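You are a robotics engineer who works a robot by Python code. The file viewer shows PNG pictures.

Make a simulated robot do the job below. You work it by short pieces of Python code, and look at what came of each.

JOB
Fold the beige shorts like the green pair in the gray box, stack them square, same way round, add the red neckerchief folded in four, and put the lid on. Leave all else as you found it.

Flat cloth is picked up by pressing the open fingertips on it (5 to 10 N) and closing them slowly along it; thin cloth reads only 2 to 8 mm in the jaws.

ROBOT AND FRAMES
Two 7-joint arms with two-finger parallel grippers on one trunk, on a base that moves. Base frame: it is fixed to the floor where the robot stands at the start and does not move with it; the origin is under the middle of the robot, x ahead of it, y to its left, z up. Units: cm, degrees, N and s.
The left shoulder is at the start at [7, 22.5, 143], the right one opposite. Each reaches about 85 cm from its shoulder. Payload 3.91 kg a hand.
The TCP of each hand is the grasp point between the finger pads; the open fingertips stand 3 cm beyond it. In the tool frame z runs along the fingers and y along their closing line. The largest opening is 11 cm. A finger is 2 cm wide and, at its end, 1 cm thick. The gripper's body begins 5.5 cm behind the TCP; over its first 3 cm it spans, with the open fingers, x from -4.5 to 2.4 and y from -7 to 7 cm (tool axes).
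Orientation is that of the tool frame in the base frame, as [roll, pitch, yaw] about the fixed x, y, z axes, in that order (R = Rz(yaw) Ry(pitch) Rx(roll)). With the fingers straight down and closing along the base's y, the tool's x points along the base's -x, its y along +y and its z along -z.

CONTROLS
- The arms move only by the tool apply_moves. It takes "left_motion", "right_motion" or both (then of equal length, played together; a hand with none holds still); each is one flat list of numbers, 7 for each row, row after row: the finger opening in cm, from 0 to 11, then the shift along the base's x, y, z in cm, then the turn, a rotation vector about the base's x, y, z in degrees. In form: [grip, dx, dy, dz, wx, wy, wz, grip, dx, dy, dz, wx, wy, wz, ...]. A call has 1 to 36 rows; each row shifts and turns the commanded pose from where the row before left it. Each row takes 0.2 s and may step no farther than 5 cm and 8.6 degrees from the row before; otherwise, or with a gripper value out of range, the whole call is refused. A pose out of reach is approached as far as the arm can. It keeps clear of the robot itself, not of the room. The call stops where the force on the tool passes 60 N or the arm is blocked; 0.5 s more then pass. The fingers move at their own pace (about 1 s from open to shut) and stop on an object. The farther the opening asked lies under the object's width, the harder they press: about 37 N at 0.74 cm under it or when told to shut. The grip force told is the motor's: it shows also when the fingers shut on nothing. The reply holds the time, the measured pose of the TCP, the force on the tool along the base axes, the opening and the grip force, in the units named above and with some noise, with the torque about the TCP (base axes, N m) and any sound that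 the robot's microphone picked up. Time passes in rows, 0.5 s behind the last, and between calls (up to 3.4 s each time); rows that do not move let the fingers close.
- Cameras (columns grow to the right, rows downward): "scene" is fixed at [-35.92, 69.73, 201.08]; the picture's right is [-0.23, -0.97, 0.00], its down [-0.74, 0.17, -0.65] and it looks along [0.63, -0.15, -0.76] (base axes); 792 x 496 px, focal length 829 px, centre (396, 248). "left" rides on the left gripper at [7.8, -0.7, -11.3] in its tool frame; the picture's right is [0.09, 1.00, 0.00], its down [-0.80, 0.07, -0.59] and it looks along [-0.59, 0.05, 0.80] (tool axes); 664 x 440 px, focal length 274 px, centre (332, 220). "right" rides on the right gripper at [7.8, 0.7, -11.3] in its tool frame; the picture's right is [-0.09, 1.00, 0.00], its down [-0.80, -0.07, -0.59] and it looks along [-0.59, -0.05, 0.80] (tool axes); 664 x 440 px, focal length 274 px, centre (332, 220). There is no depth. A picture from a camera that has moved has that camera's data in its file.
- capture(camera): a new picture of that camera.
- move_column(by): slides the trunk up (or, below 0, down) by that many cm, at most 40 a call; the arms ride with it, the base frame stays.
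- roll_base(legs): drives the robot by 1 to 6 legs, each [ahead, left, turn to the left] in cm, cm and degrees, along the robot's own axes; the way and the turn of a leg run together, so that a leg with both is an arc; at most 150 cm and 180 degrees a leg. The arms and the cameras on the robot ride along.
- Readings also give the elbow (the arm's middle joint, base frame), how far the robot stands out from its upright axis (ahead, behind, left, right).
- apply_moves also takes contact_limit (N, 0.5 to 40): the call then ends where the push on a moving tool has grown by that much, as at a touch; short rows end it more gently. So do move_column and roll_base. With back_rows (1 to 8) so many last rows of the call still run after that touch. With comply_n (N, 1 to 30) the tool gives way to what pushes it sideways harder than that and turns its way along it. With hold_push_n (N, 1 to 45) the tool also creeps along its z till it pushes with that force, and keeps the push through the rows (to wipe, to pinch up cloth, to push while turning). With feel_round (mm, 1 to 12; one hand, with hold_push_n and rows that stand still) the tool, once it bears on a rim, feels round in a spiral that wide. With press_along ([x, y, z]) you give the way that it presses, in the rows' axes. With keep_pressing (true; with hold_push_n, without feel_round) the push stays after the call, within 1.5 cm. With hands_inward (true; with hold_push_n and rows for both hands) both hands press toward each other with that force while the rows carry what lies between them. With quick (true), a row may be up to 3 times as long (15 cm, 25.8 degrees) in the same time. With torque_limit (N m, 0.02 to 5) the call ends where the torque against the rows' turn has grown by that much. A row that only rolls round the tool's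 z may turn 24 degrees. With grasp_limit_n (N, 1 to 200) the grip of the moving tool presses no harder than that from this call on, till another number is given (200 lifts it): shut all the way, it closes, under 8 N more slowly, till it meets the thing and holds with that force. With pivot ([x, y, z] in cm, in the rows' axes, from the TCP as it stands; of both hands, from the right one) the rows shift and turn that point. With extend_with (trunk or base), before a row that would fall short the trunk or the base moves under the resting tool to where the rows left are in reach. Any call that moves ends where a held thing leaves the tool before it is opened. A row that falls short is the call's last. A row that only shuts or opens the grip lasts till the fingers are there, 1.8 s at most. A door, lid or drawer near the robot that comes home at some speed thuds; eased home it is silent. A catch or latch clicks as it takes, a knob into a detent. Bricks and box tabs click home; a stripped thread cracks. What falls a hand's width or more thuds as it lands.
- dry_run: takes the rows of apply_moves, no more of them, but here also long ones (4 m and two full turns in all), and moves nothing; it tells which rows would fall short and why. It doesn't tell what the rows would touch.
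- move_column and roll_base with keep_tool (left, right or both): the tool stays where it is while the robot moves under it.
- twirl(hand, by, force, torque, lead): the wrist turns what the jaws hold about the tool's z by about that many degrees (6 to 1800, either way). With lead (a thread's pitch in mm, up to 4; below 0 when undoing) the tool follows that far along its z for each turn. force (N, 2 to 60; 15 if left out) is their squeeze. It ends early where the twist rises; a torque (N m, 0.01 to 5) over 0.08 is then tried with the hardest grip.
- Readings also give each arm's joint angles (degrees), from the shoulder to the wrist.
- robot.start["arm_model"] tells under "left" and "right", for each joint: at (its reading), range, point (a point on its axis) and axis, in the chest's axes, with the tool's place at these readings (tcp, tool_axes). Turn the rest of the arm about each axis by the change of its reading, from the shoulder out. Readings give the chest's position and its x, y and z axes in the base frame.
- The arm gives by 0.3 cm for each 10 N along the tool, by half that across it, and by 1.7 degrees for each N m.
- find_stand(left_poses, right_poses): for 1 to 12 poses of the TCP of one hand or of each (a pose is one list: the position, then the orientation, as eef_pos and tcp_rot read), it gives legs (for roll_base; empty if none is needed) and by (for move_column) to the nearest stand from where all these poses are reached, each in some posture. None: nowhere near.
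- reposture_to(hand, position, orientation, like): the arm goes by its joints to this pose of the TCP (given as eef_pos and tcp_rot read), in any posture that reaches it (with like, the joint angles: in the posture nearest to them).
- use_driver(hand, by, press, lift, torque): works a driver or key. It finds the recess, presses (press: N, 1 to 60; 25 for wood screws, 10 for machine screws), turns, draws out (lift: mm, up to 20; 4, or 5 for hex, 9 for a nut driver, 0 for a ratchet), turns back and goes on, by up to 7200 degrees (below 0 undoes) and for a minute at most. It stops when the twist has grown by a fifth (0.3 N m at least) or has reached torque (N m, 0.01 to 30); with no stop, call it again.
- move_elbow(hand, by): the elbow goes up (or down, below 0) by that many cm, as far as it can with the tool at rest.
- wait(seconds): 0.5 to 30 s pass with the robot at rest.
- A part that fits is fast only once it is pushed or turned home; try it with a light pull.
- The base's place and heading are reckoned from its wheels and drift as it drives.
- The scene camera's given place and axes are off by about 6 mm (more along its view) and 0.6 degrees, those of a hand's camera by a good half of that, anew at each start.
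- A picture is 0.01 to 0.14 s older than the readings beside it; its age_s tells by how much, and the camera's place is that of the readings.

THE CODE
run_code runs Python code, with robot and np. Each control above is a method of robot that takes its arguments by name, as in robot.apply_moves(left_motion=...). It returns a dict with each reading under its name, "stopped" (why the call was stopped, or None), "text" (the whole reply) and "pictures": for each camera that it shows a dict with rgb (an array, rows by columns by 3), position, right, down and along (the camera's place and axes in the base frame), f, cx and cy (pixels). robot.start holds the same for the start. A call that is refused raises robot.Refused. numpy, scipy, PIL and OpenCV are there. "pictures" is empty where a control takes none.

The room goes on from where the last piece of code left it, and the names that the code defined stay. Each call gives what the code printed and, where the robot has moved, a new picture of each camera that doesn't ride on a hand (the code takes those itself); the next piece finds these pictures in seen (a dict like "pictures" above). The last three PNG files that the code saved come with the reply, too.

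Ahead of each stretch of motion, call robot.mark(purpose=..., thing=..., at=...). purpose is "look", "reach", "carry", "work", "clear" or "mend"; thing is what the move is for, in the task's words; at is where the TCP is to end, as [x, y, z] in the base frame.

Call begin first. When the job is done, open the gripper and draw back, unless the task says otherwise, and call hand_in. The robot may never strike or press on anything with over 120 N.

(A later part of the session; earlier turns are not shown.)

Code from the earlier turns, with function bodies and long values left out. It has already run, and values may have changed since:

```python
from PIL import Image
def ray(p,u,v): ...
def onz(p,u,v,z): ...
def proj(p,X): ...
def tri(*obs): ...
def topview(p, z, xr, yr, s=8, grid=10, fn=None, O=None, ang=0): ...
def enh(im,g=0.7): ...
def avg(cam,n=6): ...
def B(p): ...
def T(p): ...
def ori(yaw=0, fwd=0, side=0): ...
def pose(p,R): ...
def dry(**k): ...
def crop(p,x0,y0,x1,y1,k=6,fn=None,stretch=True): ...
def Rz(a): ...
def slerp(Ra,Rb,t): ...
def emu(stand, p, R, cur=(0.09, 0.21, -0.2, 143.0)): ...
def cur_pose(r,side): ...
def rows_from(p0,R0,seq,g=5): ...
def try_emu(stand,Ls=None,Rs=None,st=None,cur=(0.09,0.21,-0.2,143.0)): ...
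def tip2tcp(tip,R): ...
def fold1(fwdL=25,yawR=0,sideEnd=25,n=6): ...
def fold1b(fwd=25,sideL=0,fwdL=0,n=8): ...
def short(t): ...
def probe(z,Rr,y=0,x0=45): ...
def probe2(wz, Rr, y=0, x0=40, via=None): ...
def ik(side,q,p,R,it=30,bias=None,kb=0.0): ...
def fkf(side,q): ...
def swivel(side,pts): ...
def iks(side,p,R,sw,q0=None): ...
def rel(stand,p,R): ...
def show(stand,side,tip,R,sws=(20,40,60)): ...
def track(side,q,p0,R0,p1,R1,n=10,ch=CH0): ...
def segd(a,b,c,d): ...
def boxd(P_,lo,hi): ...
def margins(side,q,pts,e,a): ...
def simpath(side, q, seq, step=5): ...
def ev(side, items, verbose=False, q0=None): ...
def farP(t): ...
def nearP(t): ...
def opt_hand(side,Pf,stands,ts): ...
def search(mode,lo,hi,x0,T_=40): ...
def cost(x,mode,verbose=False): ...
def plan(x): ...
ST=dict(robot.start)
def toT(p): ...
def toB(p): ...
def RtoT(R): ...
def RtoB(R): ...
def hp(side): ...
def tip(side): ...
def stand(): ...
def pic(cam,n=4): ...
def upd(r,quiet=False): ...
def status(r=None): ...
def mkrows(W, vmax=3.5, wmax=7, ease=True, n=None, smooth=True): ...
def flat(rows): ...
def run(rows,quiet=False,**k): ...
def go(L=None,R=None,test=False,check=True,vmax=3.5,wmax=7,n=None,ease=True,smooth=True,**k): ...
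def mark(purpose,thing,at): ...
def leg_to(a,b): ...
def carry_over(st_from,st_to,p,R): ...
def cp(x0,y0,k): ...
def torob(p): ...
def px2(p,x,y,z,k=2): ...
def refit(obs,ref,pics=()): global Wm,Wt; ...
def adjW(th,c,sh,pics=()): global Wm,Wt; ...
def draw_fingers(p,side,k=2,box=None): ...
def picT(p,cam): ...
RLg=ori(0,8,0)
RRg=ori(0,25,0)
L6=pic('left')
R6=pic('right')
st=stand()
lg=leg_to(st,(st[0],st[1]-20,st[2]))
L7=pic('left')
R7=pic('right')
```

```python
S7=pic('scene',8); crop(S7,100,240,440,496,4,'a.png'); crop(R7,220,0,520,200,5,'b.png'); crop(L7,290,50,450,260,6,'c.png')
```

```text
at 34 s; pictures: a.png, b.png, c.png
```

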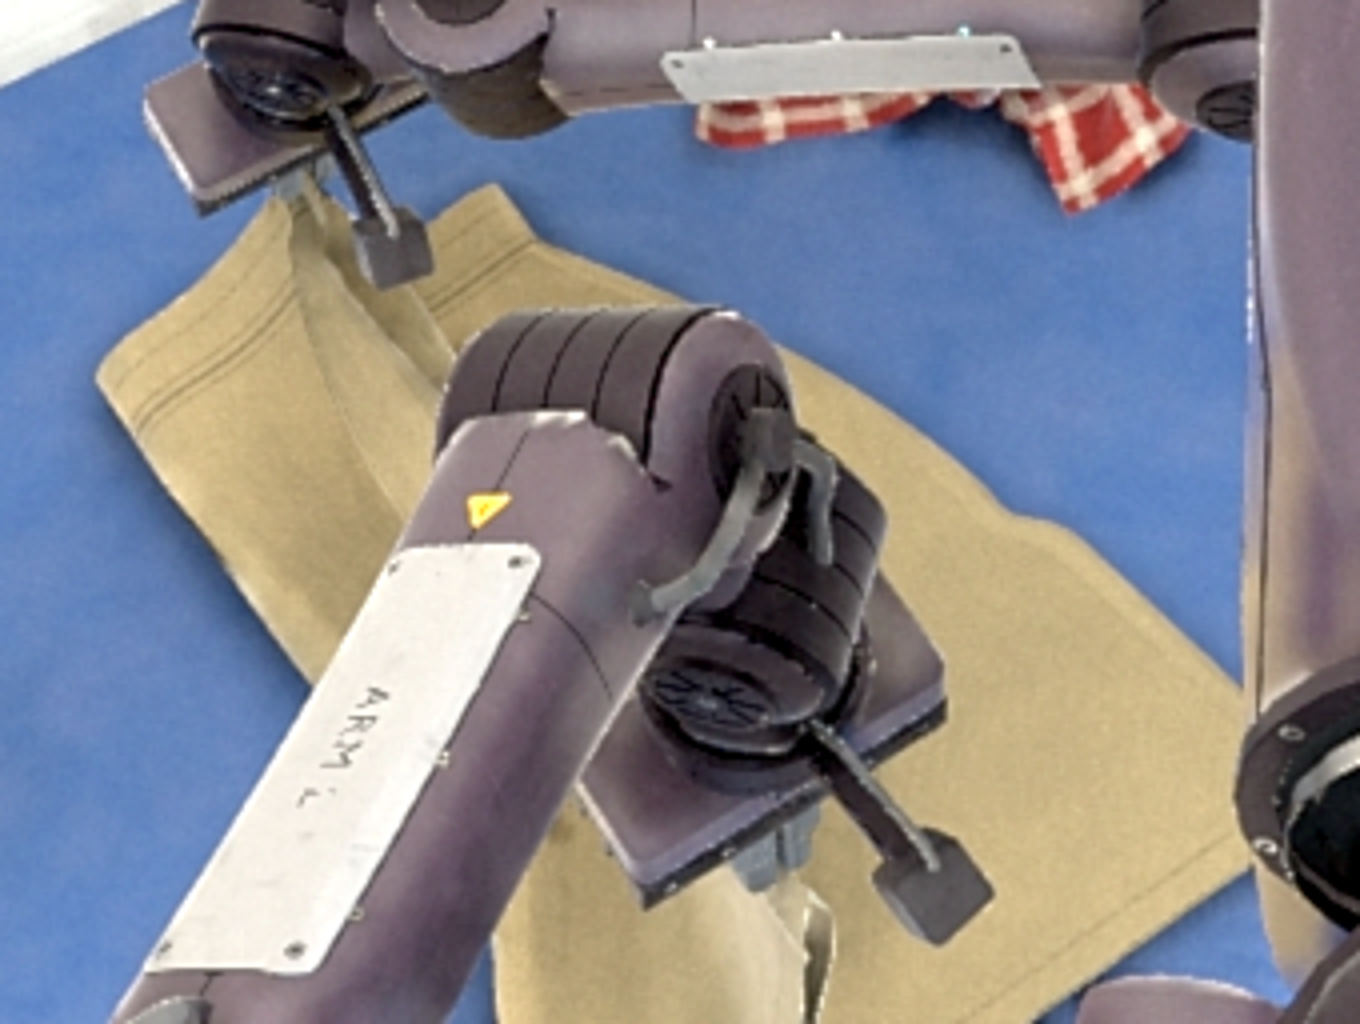

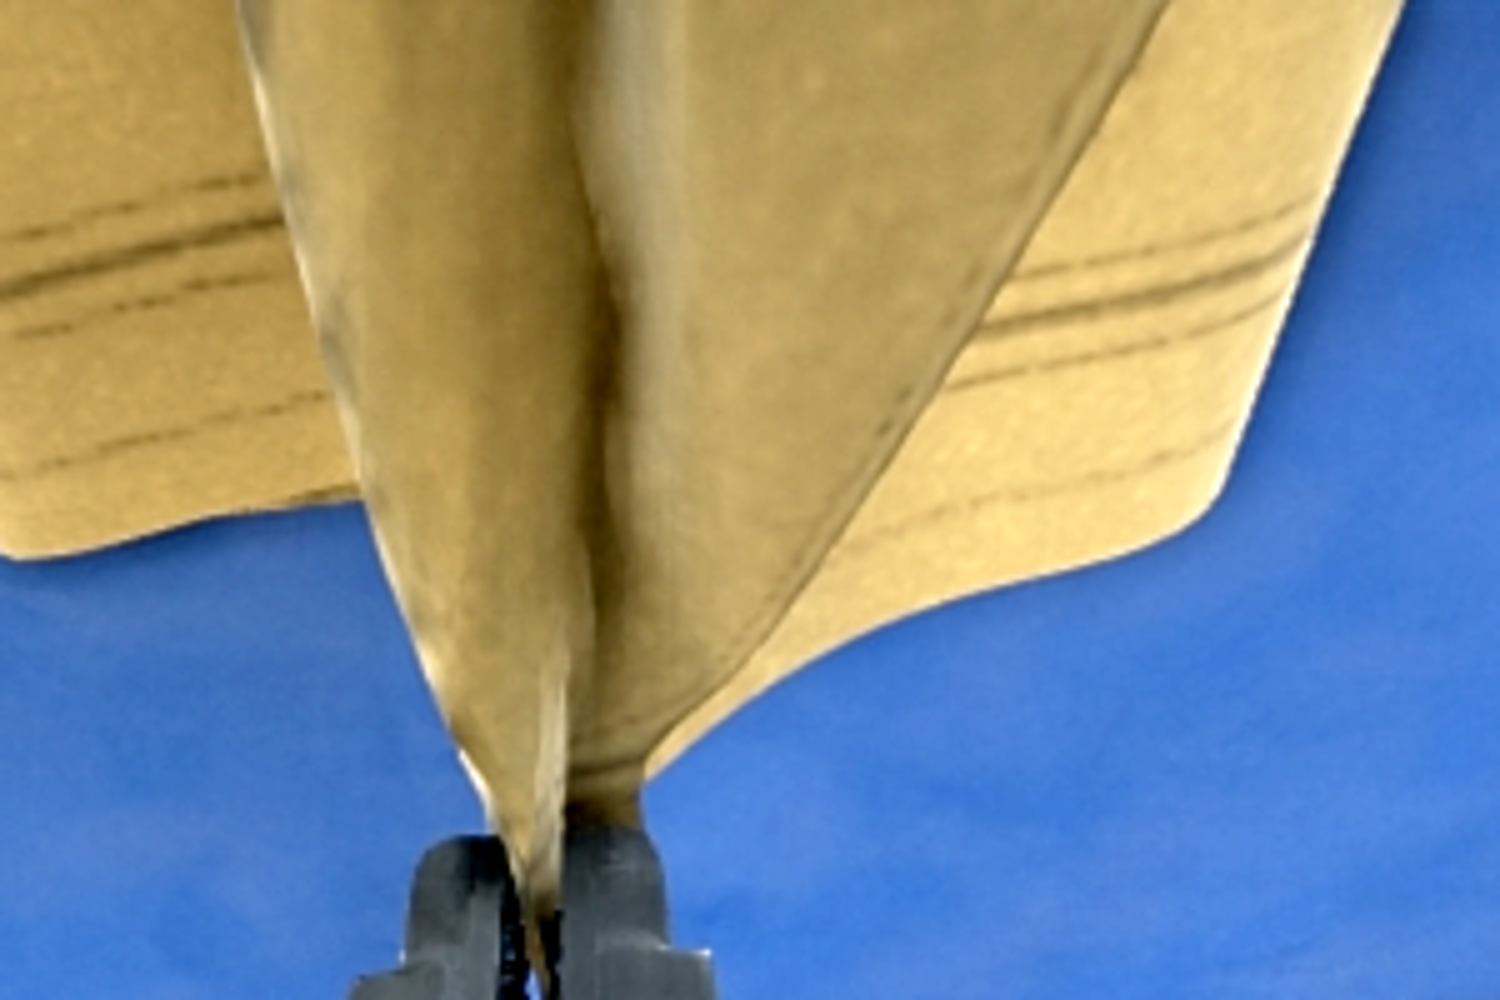

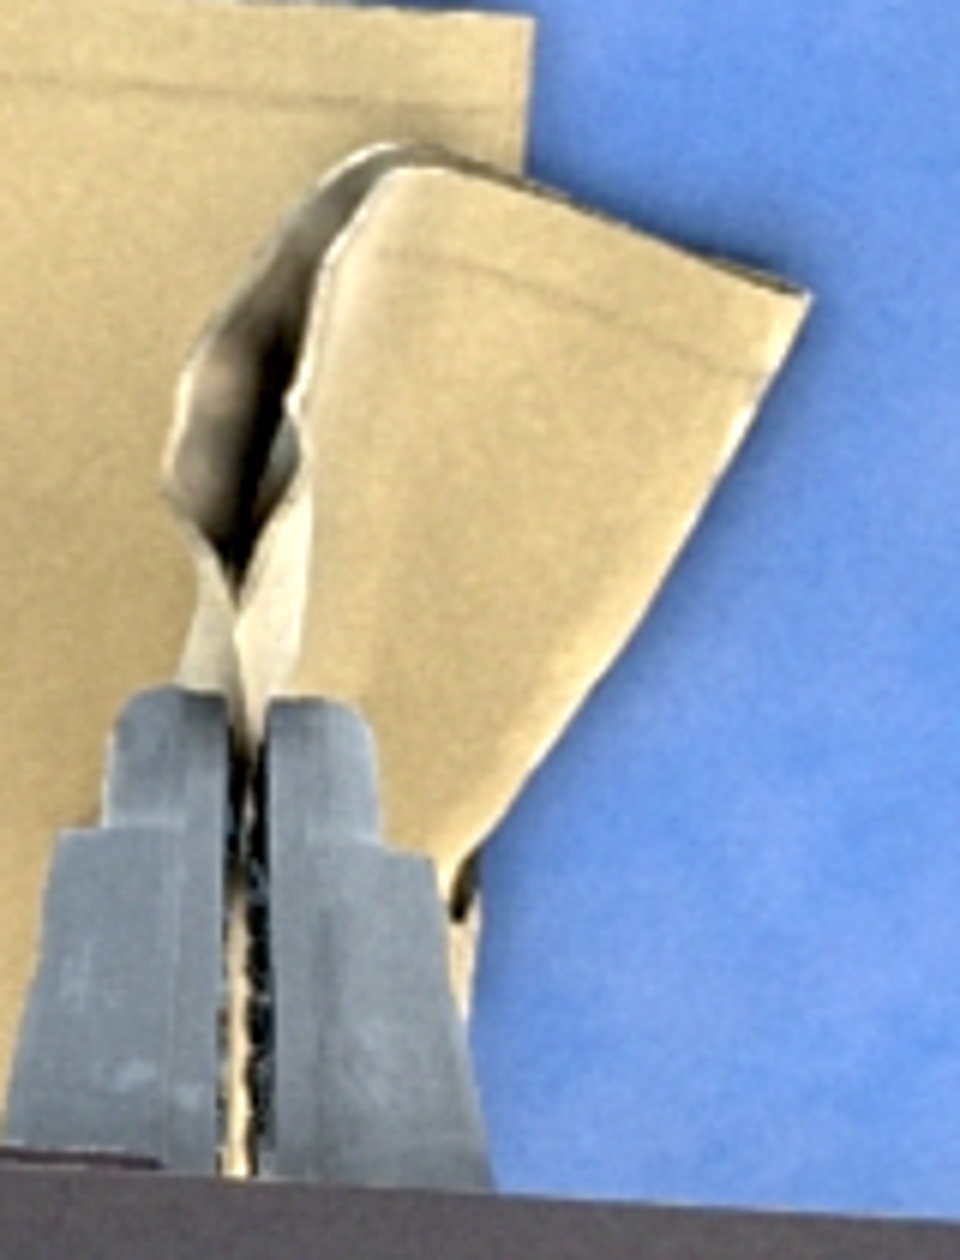

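```python
for sL in (45,30,15,0):
  print(sL); go([((43.7,47.5,88),ori(0,8,sL),0),((44,42.5,84),ori(0,8,sL),0),((44,37,85),ori(0,8,sL),0)],[((86.2,56.2,88),ori(0,25,80),0),((86.2,55.5,87),ori(0,25,80),0),((86.2,50,88),ori(0,25,80),0)],test=True,vmax=2.5)
```

```text
45
DRY 19 rows: left hand would fall short: row 7, 8, 9, 10, 11, 12, 13, 14, 15, 16, 17, 18, 19 (row 7: the arm would meet the robot's body; short by 1.6 cm and 4.0 degrees; no clear posture reaches the last pose from here; it does with the base -14.1 cm ahead and -14.1 to the left; with extend_with the robot looks for a place from which the rows are in reach)
30
DRY 19 rows: left hand would fall short: row 8, 9, 10, 11, 12, 13, 14, 15, 16, 17, 18, 19 (row 8: the arm would meet the robot's body; short by 0.8 cm and 1.0 degrees; no clear posture reaches the last pose from here; it does with the base -14.1 cm ahead and -14.1 to the left; it does with the tool turned by [-13.0, -23.0, -13.0] degrees about the base axes; with extend_with the robot looks for a place from which the rows are in reach)
15
DRY 19 rows: left hand would fall short: row 11, 12, 13, 14, 15, 16, 17, 18, 19 (row 11: the arm would meet the robot's body; short by 1.7 cm and 1.0 degrees; no clear posture reaches the last pose from here; it does with the base -7.1 cm ahead and -7.1 to the left; it does with the tool turned by [-6.0, -13.0, -4.0] degrees about the base axes; with extend_with the robot looks for a place from which the rows are in reach)
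0
DRY 19 rows: left hand would fall short: row 15 (row 15: the arm would meet the robot's body; short by 0.4 cm and 0.0 degrees; another posture of the arm reaches the last pose; with extend_with the robot looks for a place from which the rows are in reach)
at 34 s; pictures: scene
```

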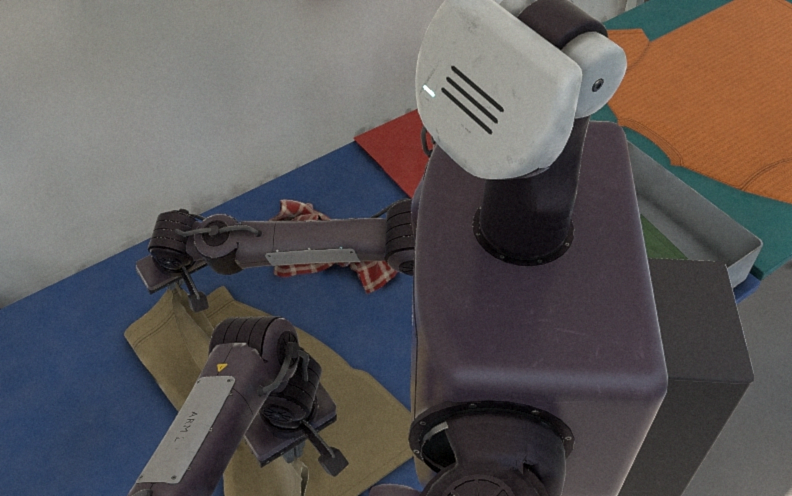

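```python
mark('work','beige shorts',(43.8,45.5,89))
go([((43.8,45.5,86.5),ori(0,8,0),0)],[((86.2,56.2,88),ori(0,25,80),0)],vmax=2.5)
L8=pic('left');R8=pic('right');S8=pic('scene',8)
crop(L8,0,0,664,440,2,'a.png',False); crop(R8,0,0,664,440,2,'b.png',False); crop(S8,100,240,440,496,4,'c.png')
```

```text
t 37.3 stopped: None stand [ 20.   40.3  50.2 143.2]
  left tip [43.78 45.59 86.55] F [-0.4 -0.6  1.2] gap 0.22 gf 36.5 q [50, -12, -115, 81, -61, -42, 130]
  right tip [86.26 56.28 87.87] F [-1.6  1.6 -1.4] gap 0.41 gf 29.6 q [17, 24, 28, 15, -60, 29, 53]
   ["left joints allow a turn about the tool's z of: [30.0, -200.0]", "right joints allow a turn about the tool's z of: [120.0, -350.0]"]
at 37 s; pictures: scene, a.png, b.png, c.png
```

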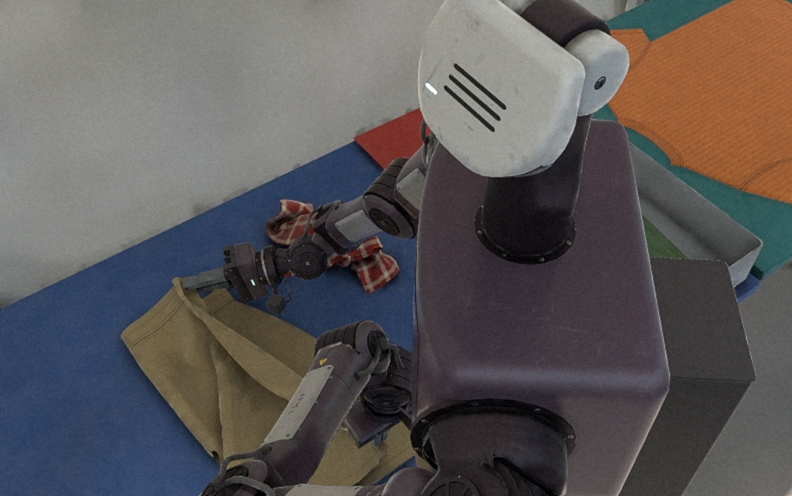

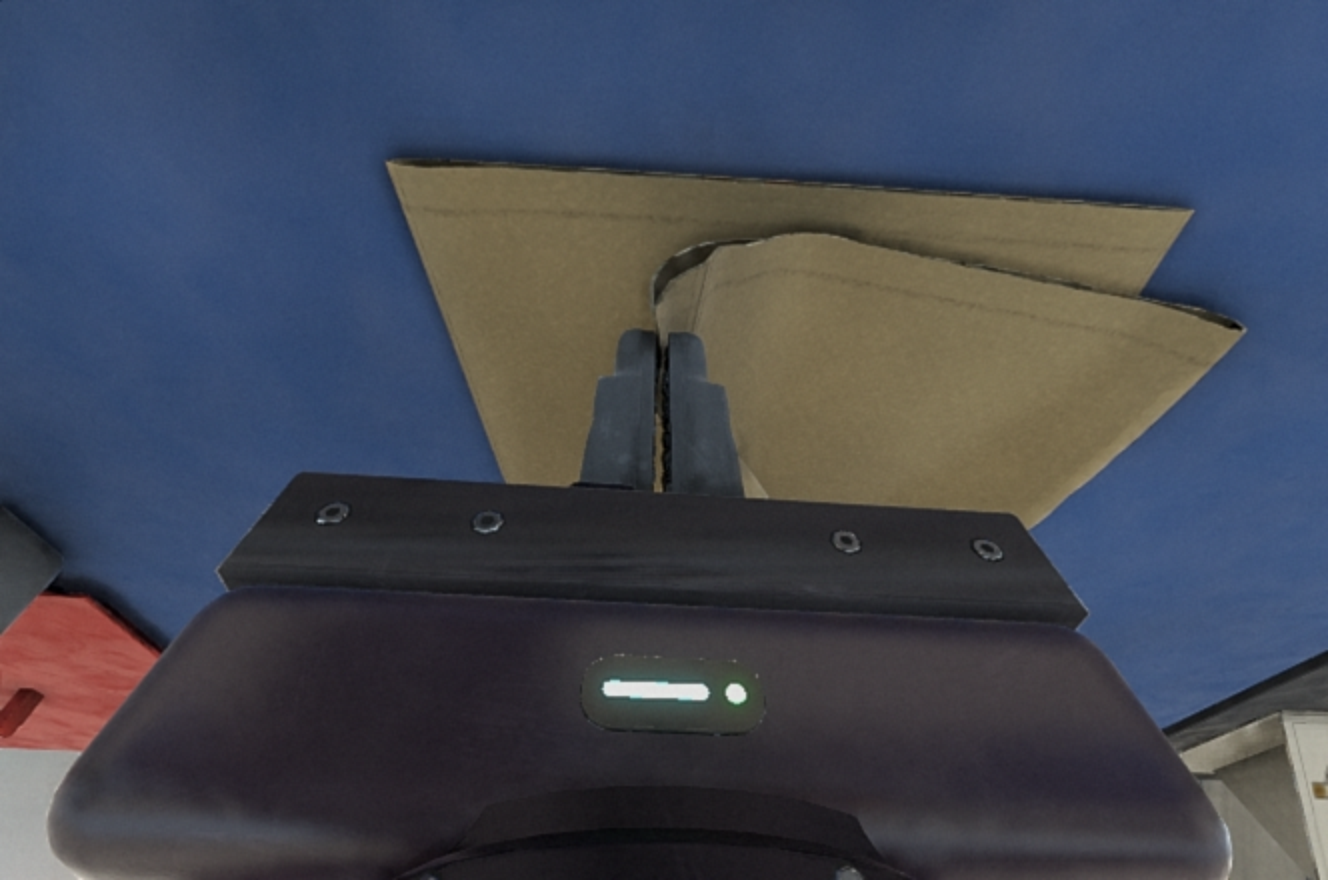

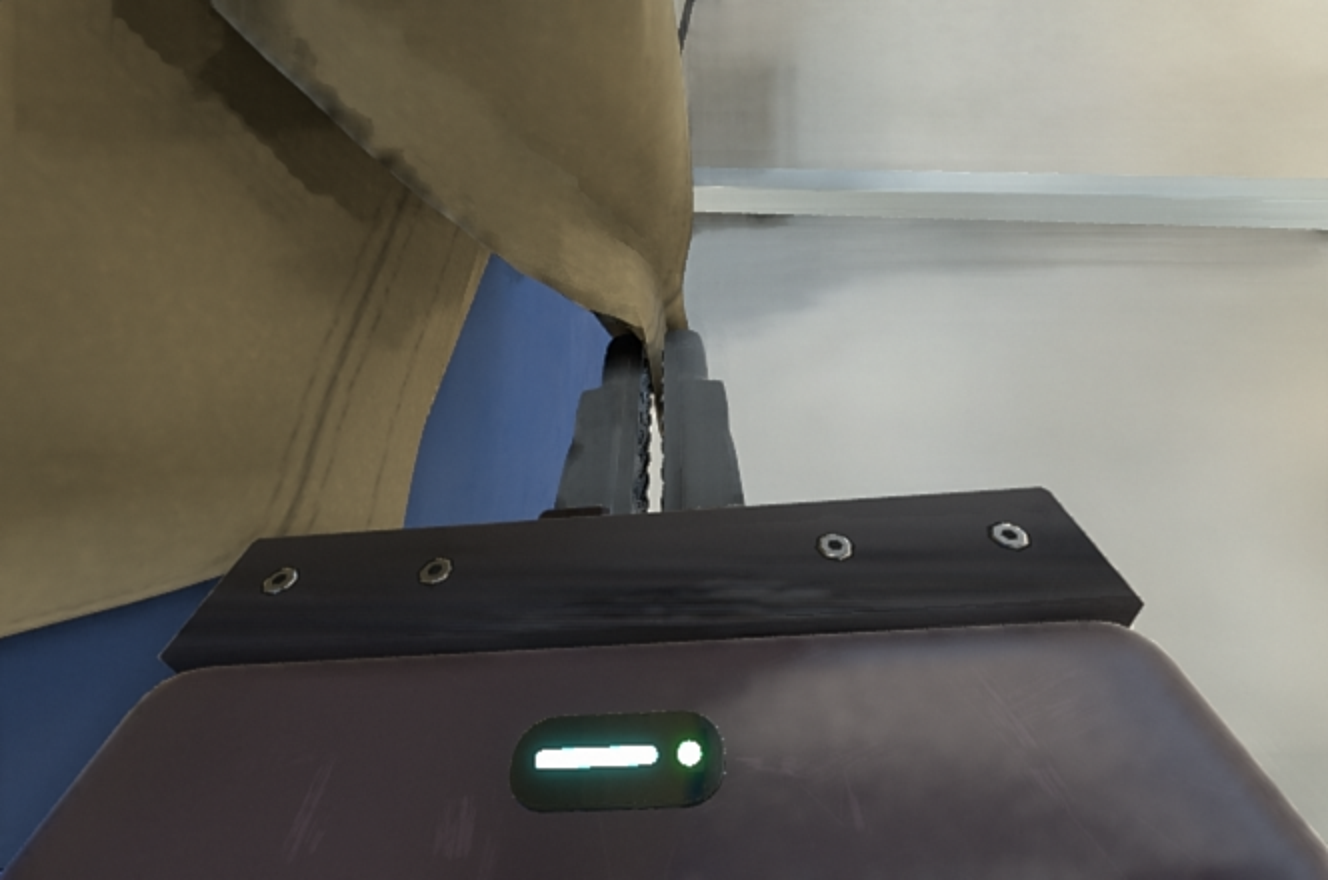

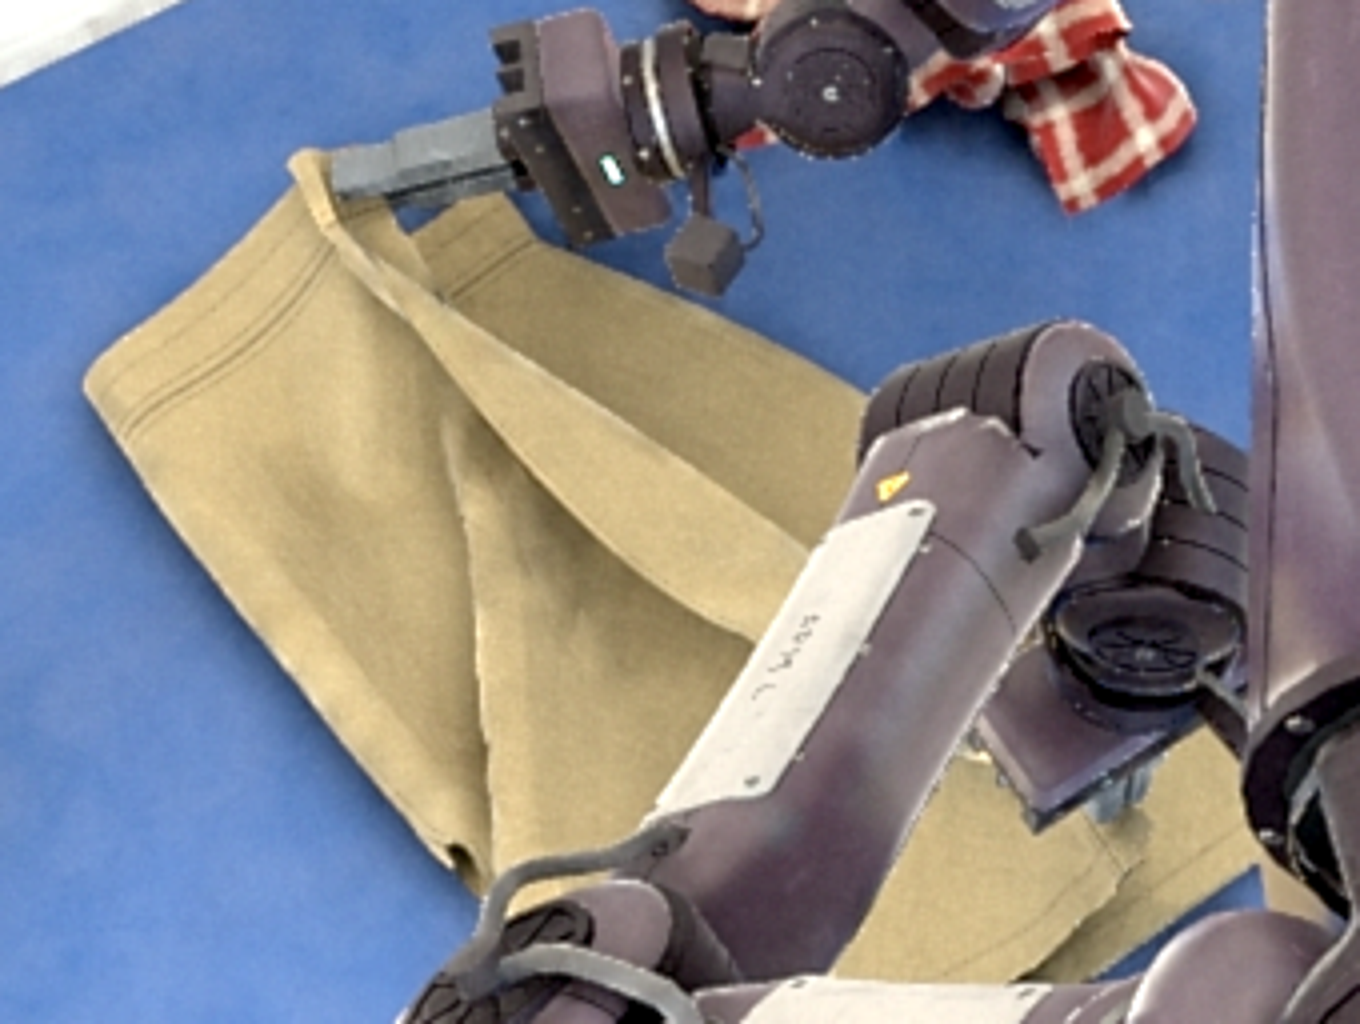

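```python
print('fold at waist',onz(S8,100+85/4,240+385/4,81.2).round(1),'lower waist corner',onz(S8,100+500/4,240+192/4,81).round(1))
print('lower hem',px2(L8,387,161,80.6).round(1),px2(L8,1194,211,80.6).round(1),'upper inner',px2(L8,1246,328,81).round(1))
R70=ori(0,25,70); R8L=ori(0,8,0)
mark('work','beige shorts',(43.6,41.3,85))
go([((43.6,41.3,82.2),R8L,0)],[((86.2,54.3,85.6),R70,0)],vmax=1.8)
L9=pic('left');R9=pic('right');S9=pic('scene',8)
crop(L9,0,0,664,440,2,'a.png',False); crop(S9,100,240,440,496,4,'c.png')
print('fold at waist?')
```

```text
fold at waist [88.1 69.1 81.2] lower waist corner [87.2 49.4 81. ]
lower hem [40.9 36.3 80.6] [40.  63.5 80.6] upper inner [44.  68.6 81. ]
t 40.7 stopped: None stand [ 20.   40.3  50.2 143.1]
  left tip [43.58 41.3  82.12] F [0.1 1.  0.1] gap 0.22 gf 36.9 q [21, -6, -96, 72, -39, -64, 84]
  right tip [86.07 54.2  85.71] F [-2.6  2.  -1. ] gap 0.41 gf 30.3 q [8, 17, 40, 34, -56, 10, 54]
   ["left joints allow a turn about the tool's z of: [0.0, -160.0]", "right joints allow a turn about the tool's z of: [270.0, -360.0]"]
fold at waist?
at 41 s; pictures: scene, a.png, c.png
```

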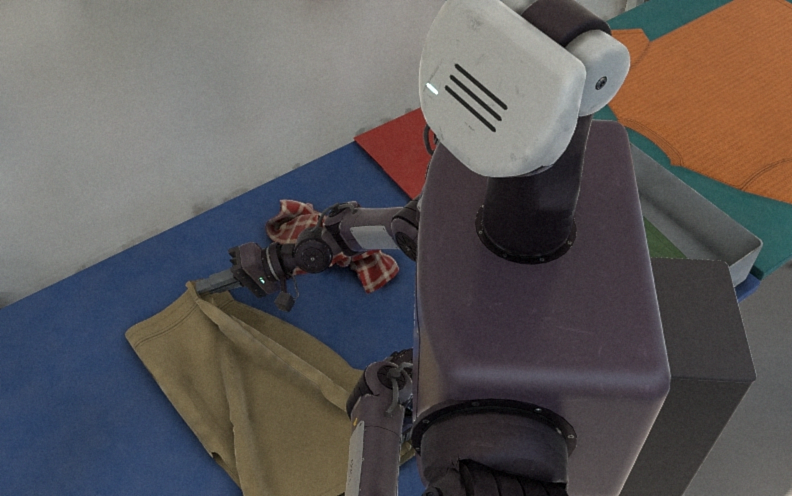

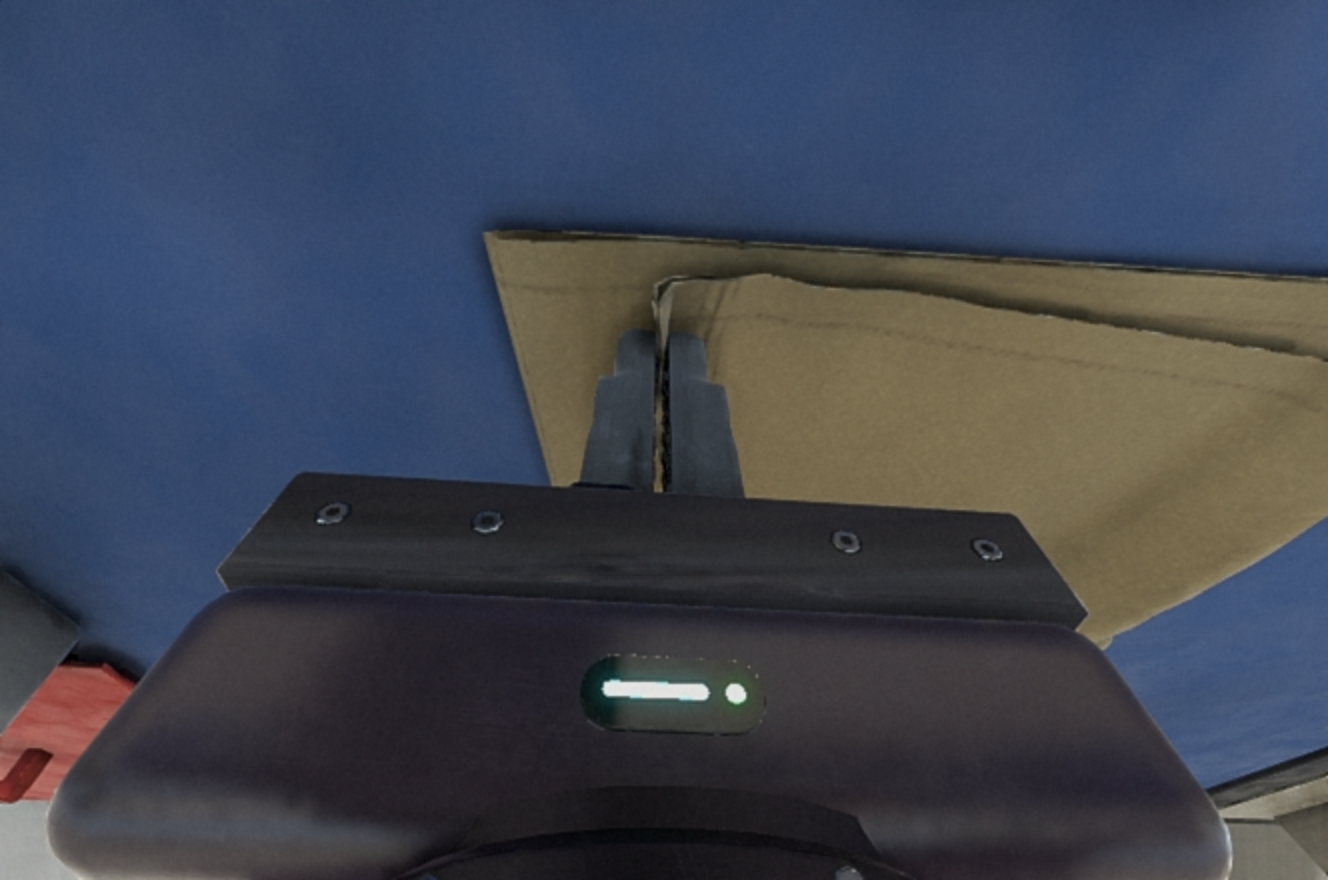

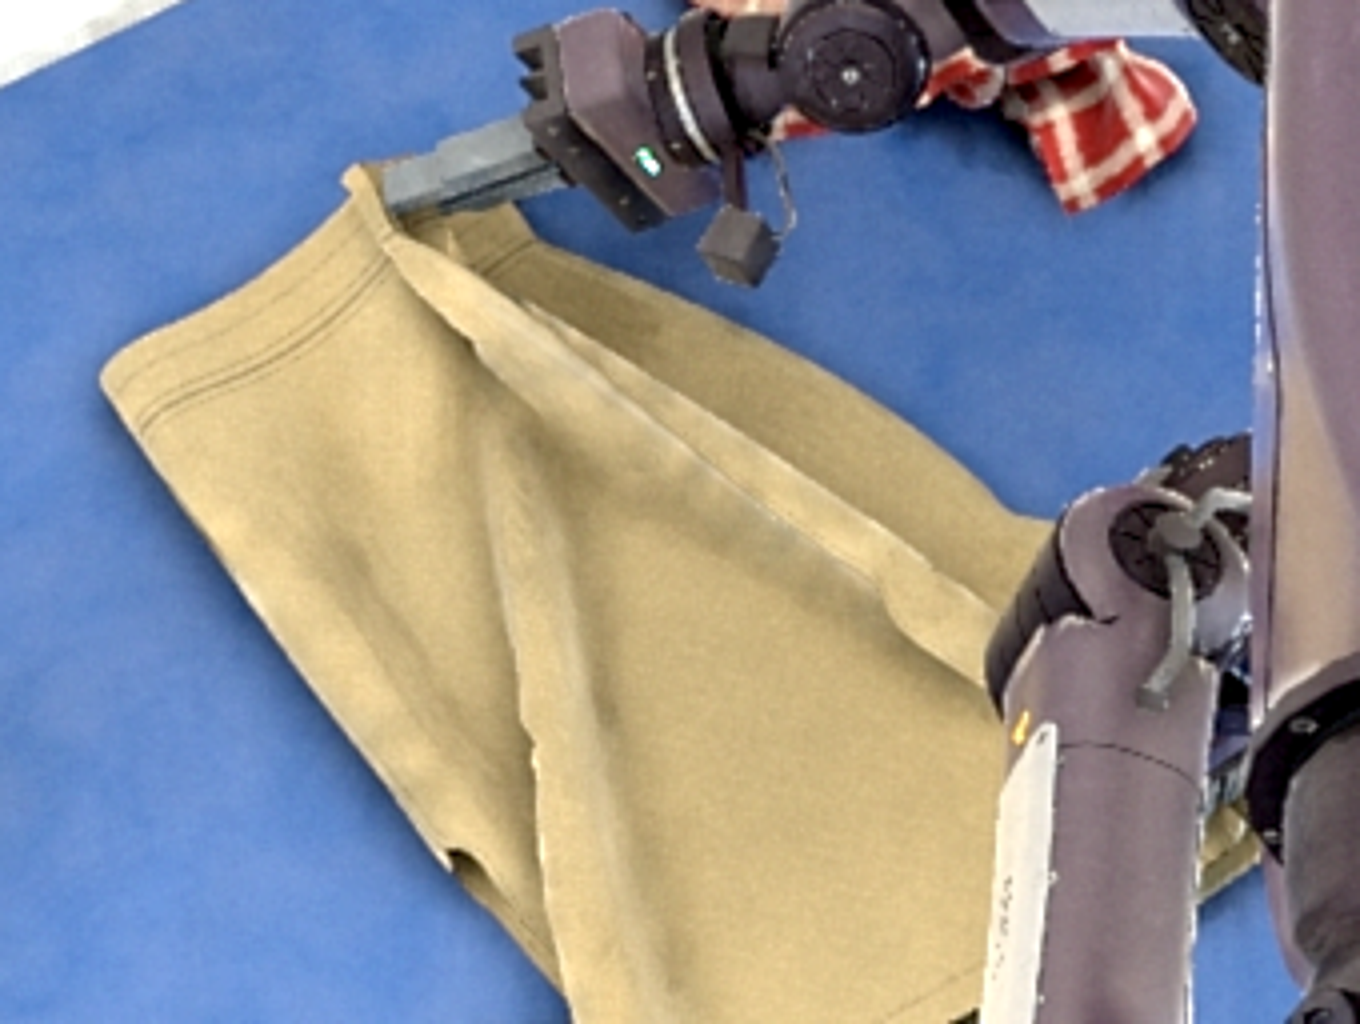

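```python
Image.fromarray(enh(np.hstack([topview(L9,81.2,(33,95),(28,78),s=14,grid=5),topview(S9,81.2,(33,95),(28,78),s=14,grid=5)]))).save('c.png')
crop(L9,230,100,480,220,6,'a.png')
```

```text
at 41 s; pictures: c.png, a.png
```

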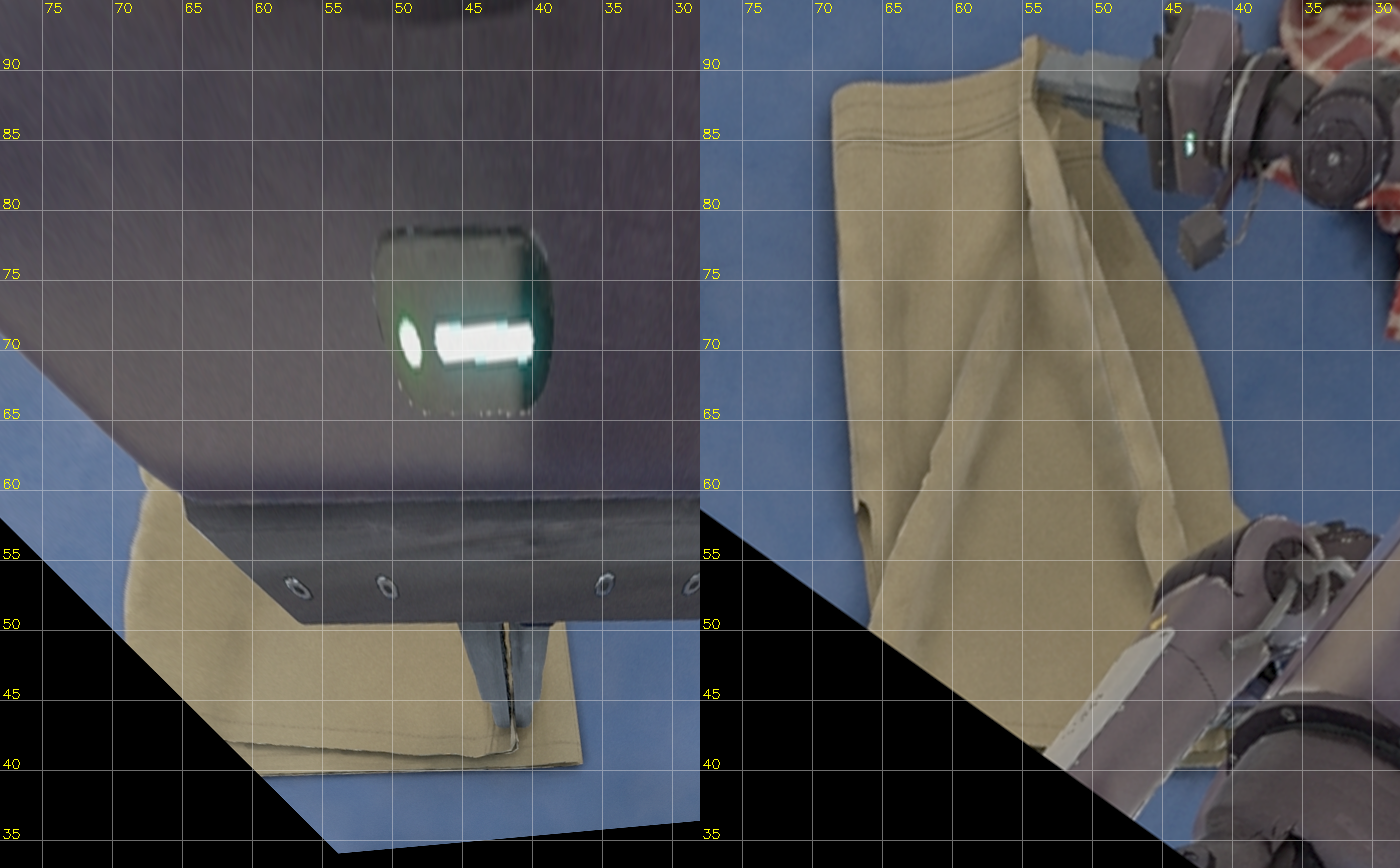

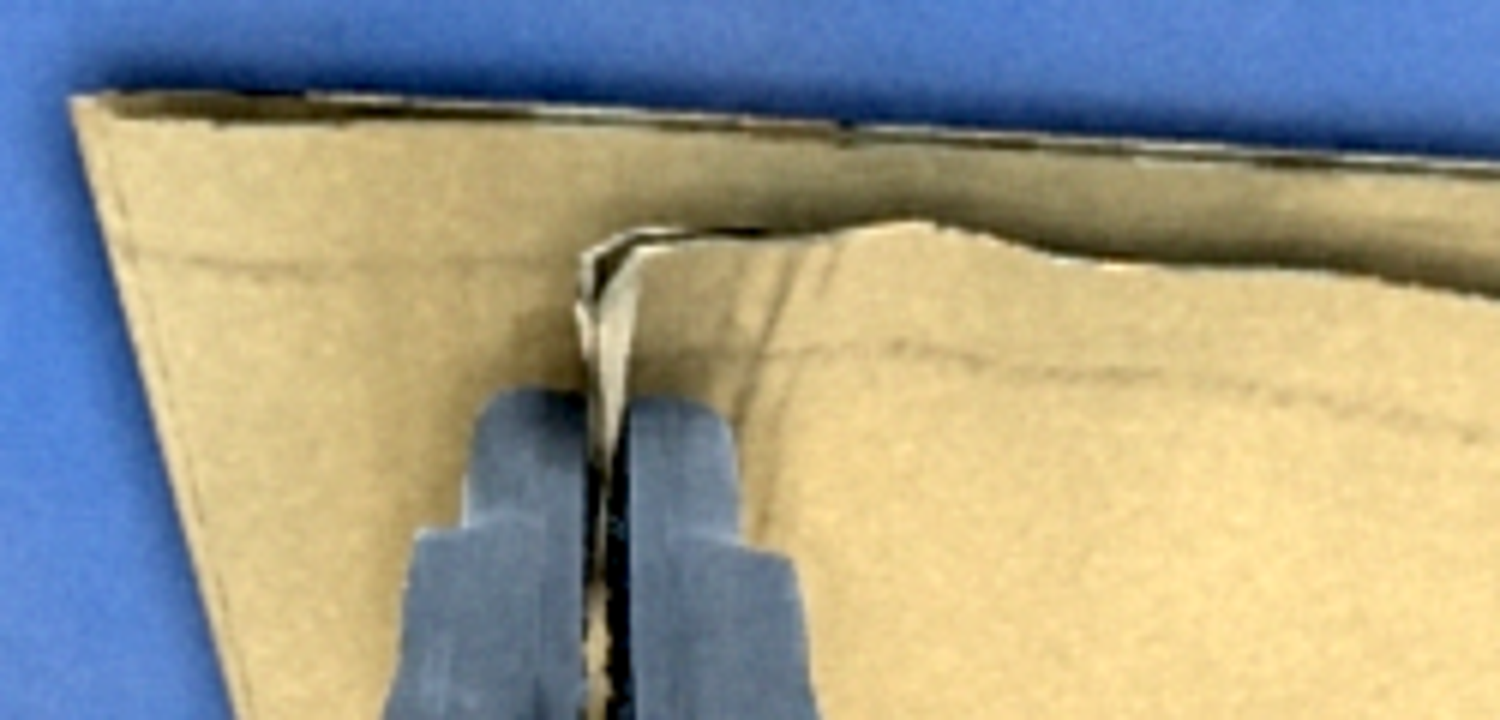

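```python
zr=R70[:,2]
t1=np.array([85.5,54.0,85.4])
go([((42.8,38.6,82.0),R8L,0),((42.8,37.5,82.0),R8L,3.5),((42.8,35.5,82.3),R8L,3.5),((42.8,36,92),R8L,3.5)],[(t1,R70,0),(t1,R70,3),(t1-3*zr,R70,3),(t1-6*zr+[0,0,6],R70,3)],vmax=1.8,test=True)
go([((42.8,38.6,82.0),R8L,0),((42.8,38,82.0),R8L,3.5),((42.8,37,82.3),R8L,3.5),((42.8,38,92),R8L,3.5)],[(t1,R70,0),(t1,R70,3),(t1-3*zr,R70,3),(t1-6*zr+[0,0,6],R70,3)],vmax=1.8,test=True)
```

```text
DRY 12 rows: left hand would fall short: row 5 (row 5: the arm would meet the robot's body; short by 1.0 cm and 0.0 degrees; another posture of the arm reaches the last pose; with extend_with the robot looks for a place from which the rows are in reach)
DRY 11 rows: every row is in reach
at 41 s; pictures: scene
```

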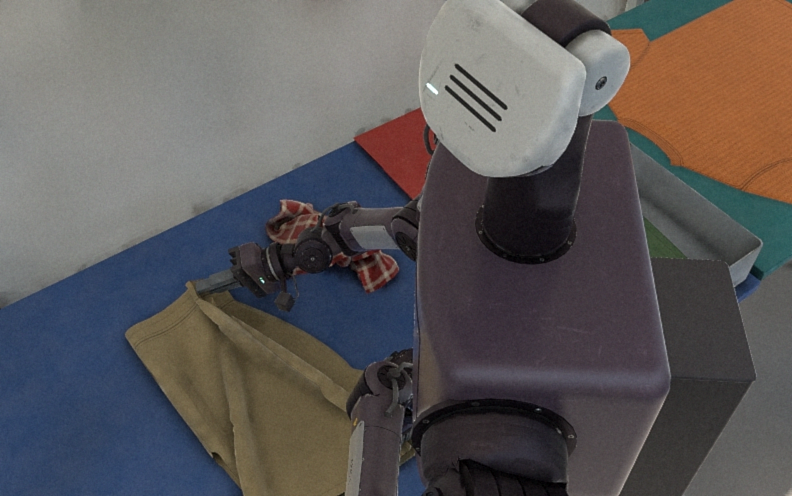

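```python
mark('work','beige shorts',(42.8,38.6,85))
rows=mkrows({'left':[((42.8,38.6,82.0),R8L,0)],'right':[(t1,R70,0)]},vmax=1.5)
rows['left']+=[[4,0,0,0,0,0,0]]; rows['right']+=[[3,0,0,0,0,0,0]]
run(rows)
mark('clear','beige shorts',(42.8,38,95))
go([((42.8,37,82.3),R8L,4),((42.8,39,93),R8L,4)],[(t1-4*zr,R70,3),(t1-6*zr+[0,0,7],ori(0,25,55),3)],vmax=2.2)
L10=pic('left');R10=pic('right');S10=pic('scene',8)
crop(L10,0,0,664,440,2,'a.png',False); crop(R10,0,0,664,440,2,'b.png',False); crop(S10,100,240,440,496,4,'c.png')
```

```text
t 42.8 stopped: None stand [ 20.   40.3  50.2 143.1]
  left tip [42.72 38.62 82.02] F [-0.2  0.2  0.3] gap 4.03 gf 0.0 q [16, -6, -95, 72, -31, -68, 75]
  right tip [85.55 54.04 85.45] F [-1.4  2.2 -1.5] gap 3.0 gf 0.0 q [8, 17, 40, 34, -57, 12, 53]
   ["left joints allow a turn about the tool's z of: [0.0, -130.0]", "right joints allow a turn about the tool's z of: [270.0, -360.0]"]
t 45.5 stopped: None stand [ 20.   40.3  50.2 143. ]
  left tip [42.78 39.02 93.02] F [-1.6  0.7  0.4] gap 4.03 gf 0.0 q [5, -2, -82, 94, -22, -90, 54]
  right tip [82.94 48.86 94.26] F [-1.8  2.3 -1.1] gap 3.0 gf 0.2 q [-11, 4, 47, 86, -57, -18, 73]
   ["left joints allow a turn about the tool's z of: [70.0, -60.0]", "right joints allow a turn about the tool's z of: [40.0, -310.0]"]
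at 46 s; pictures: scene, a.png, b.png, c.png
```

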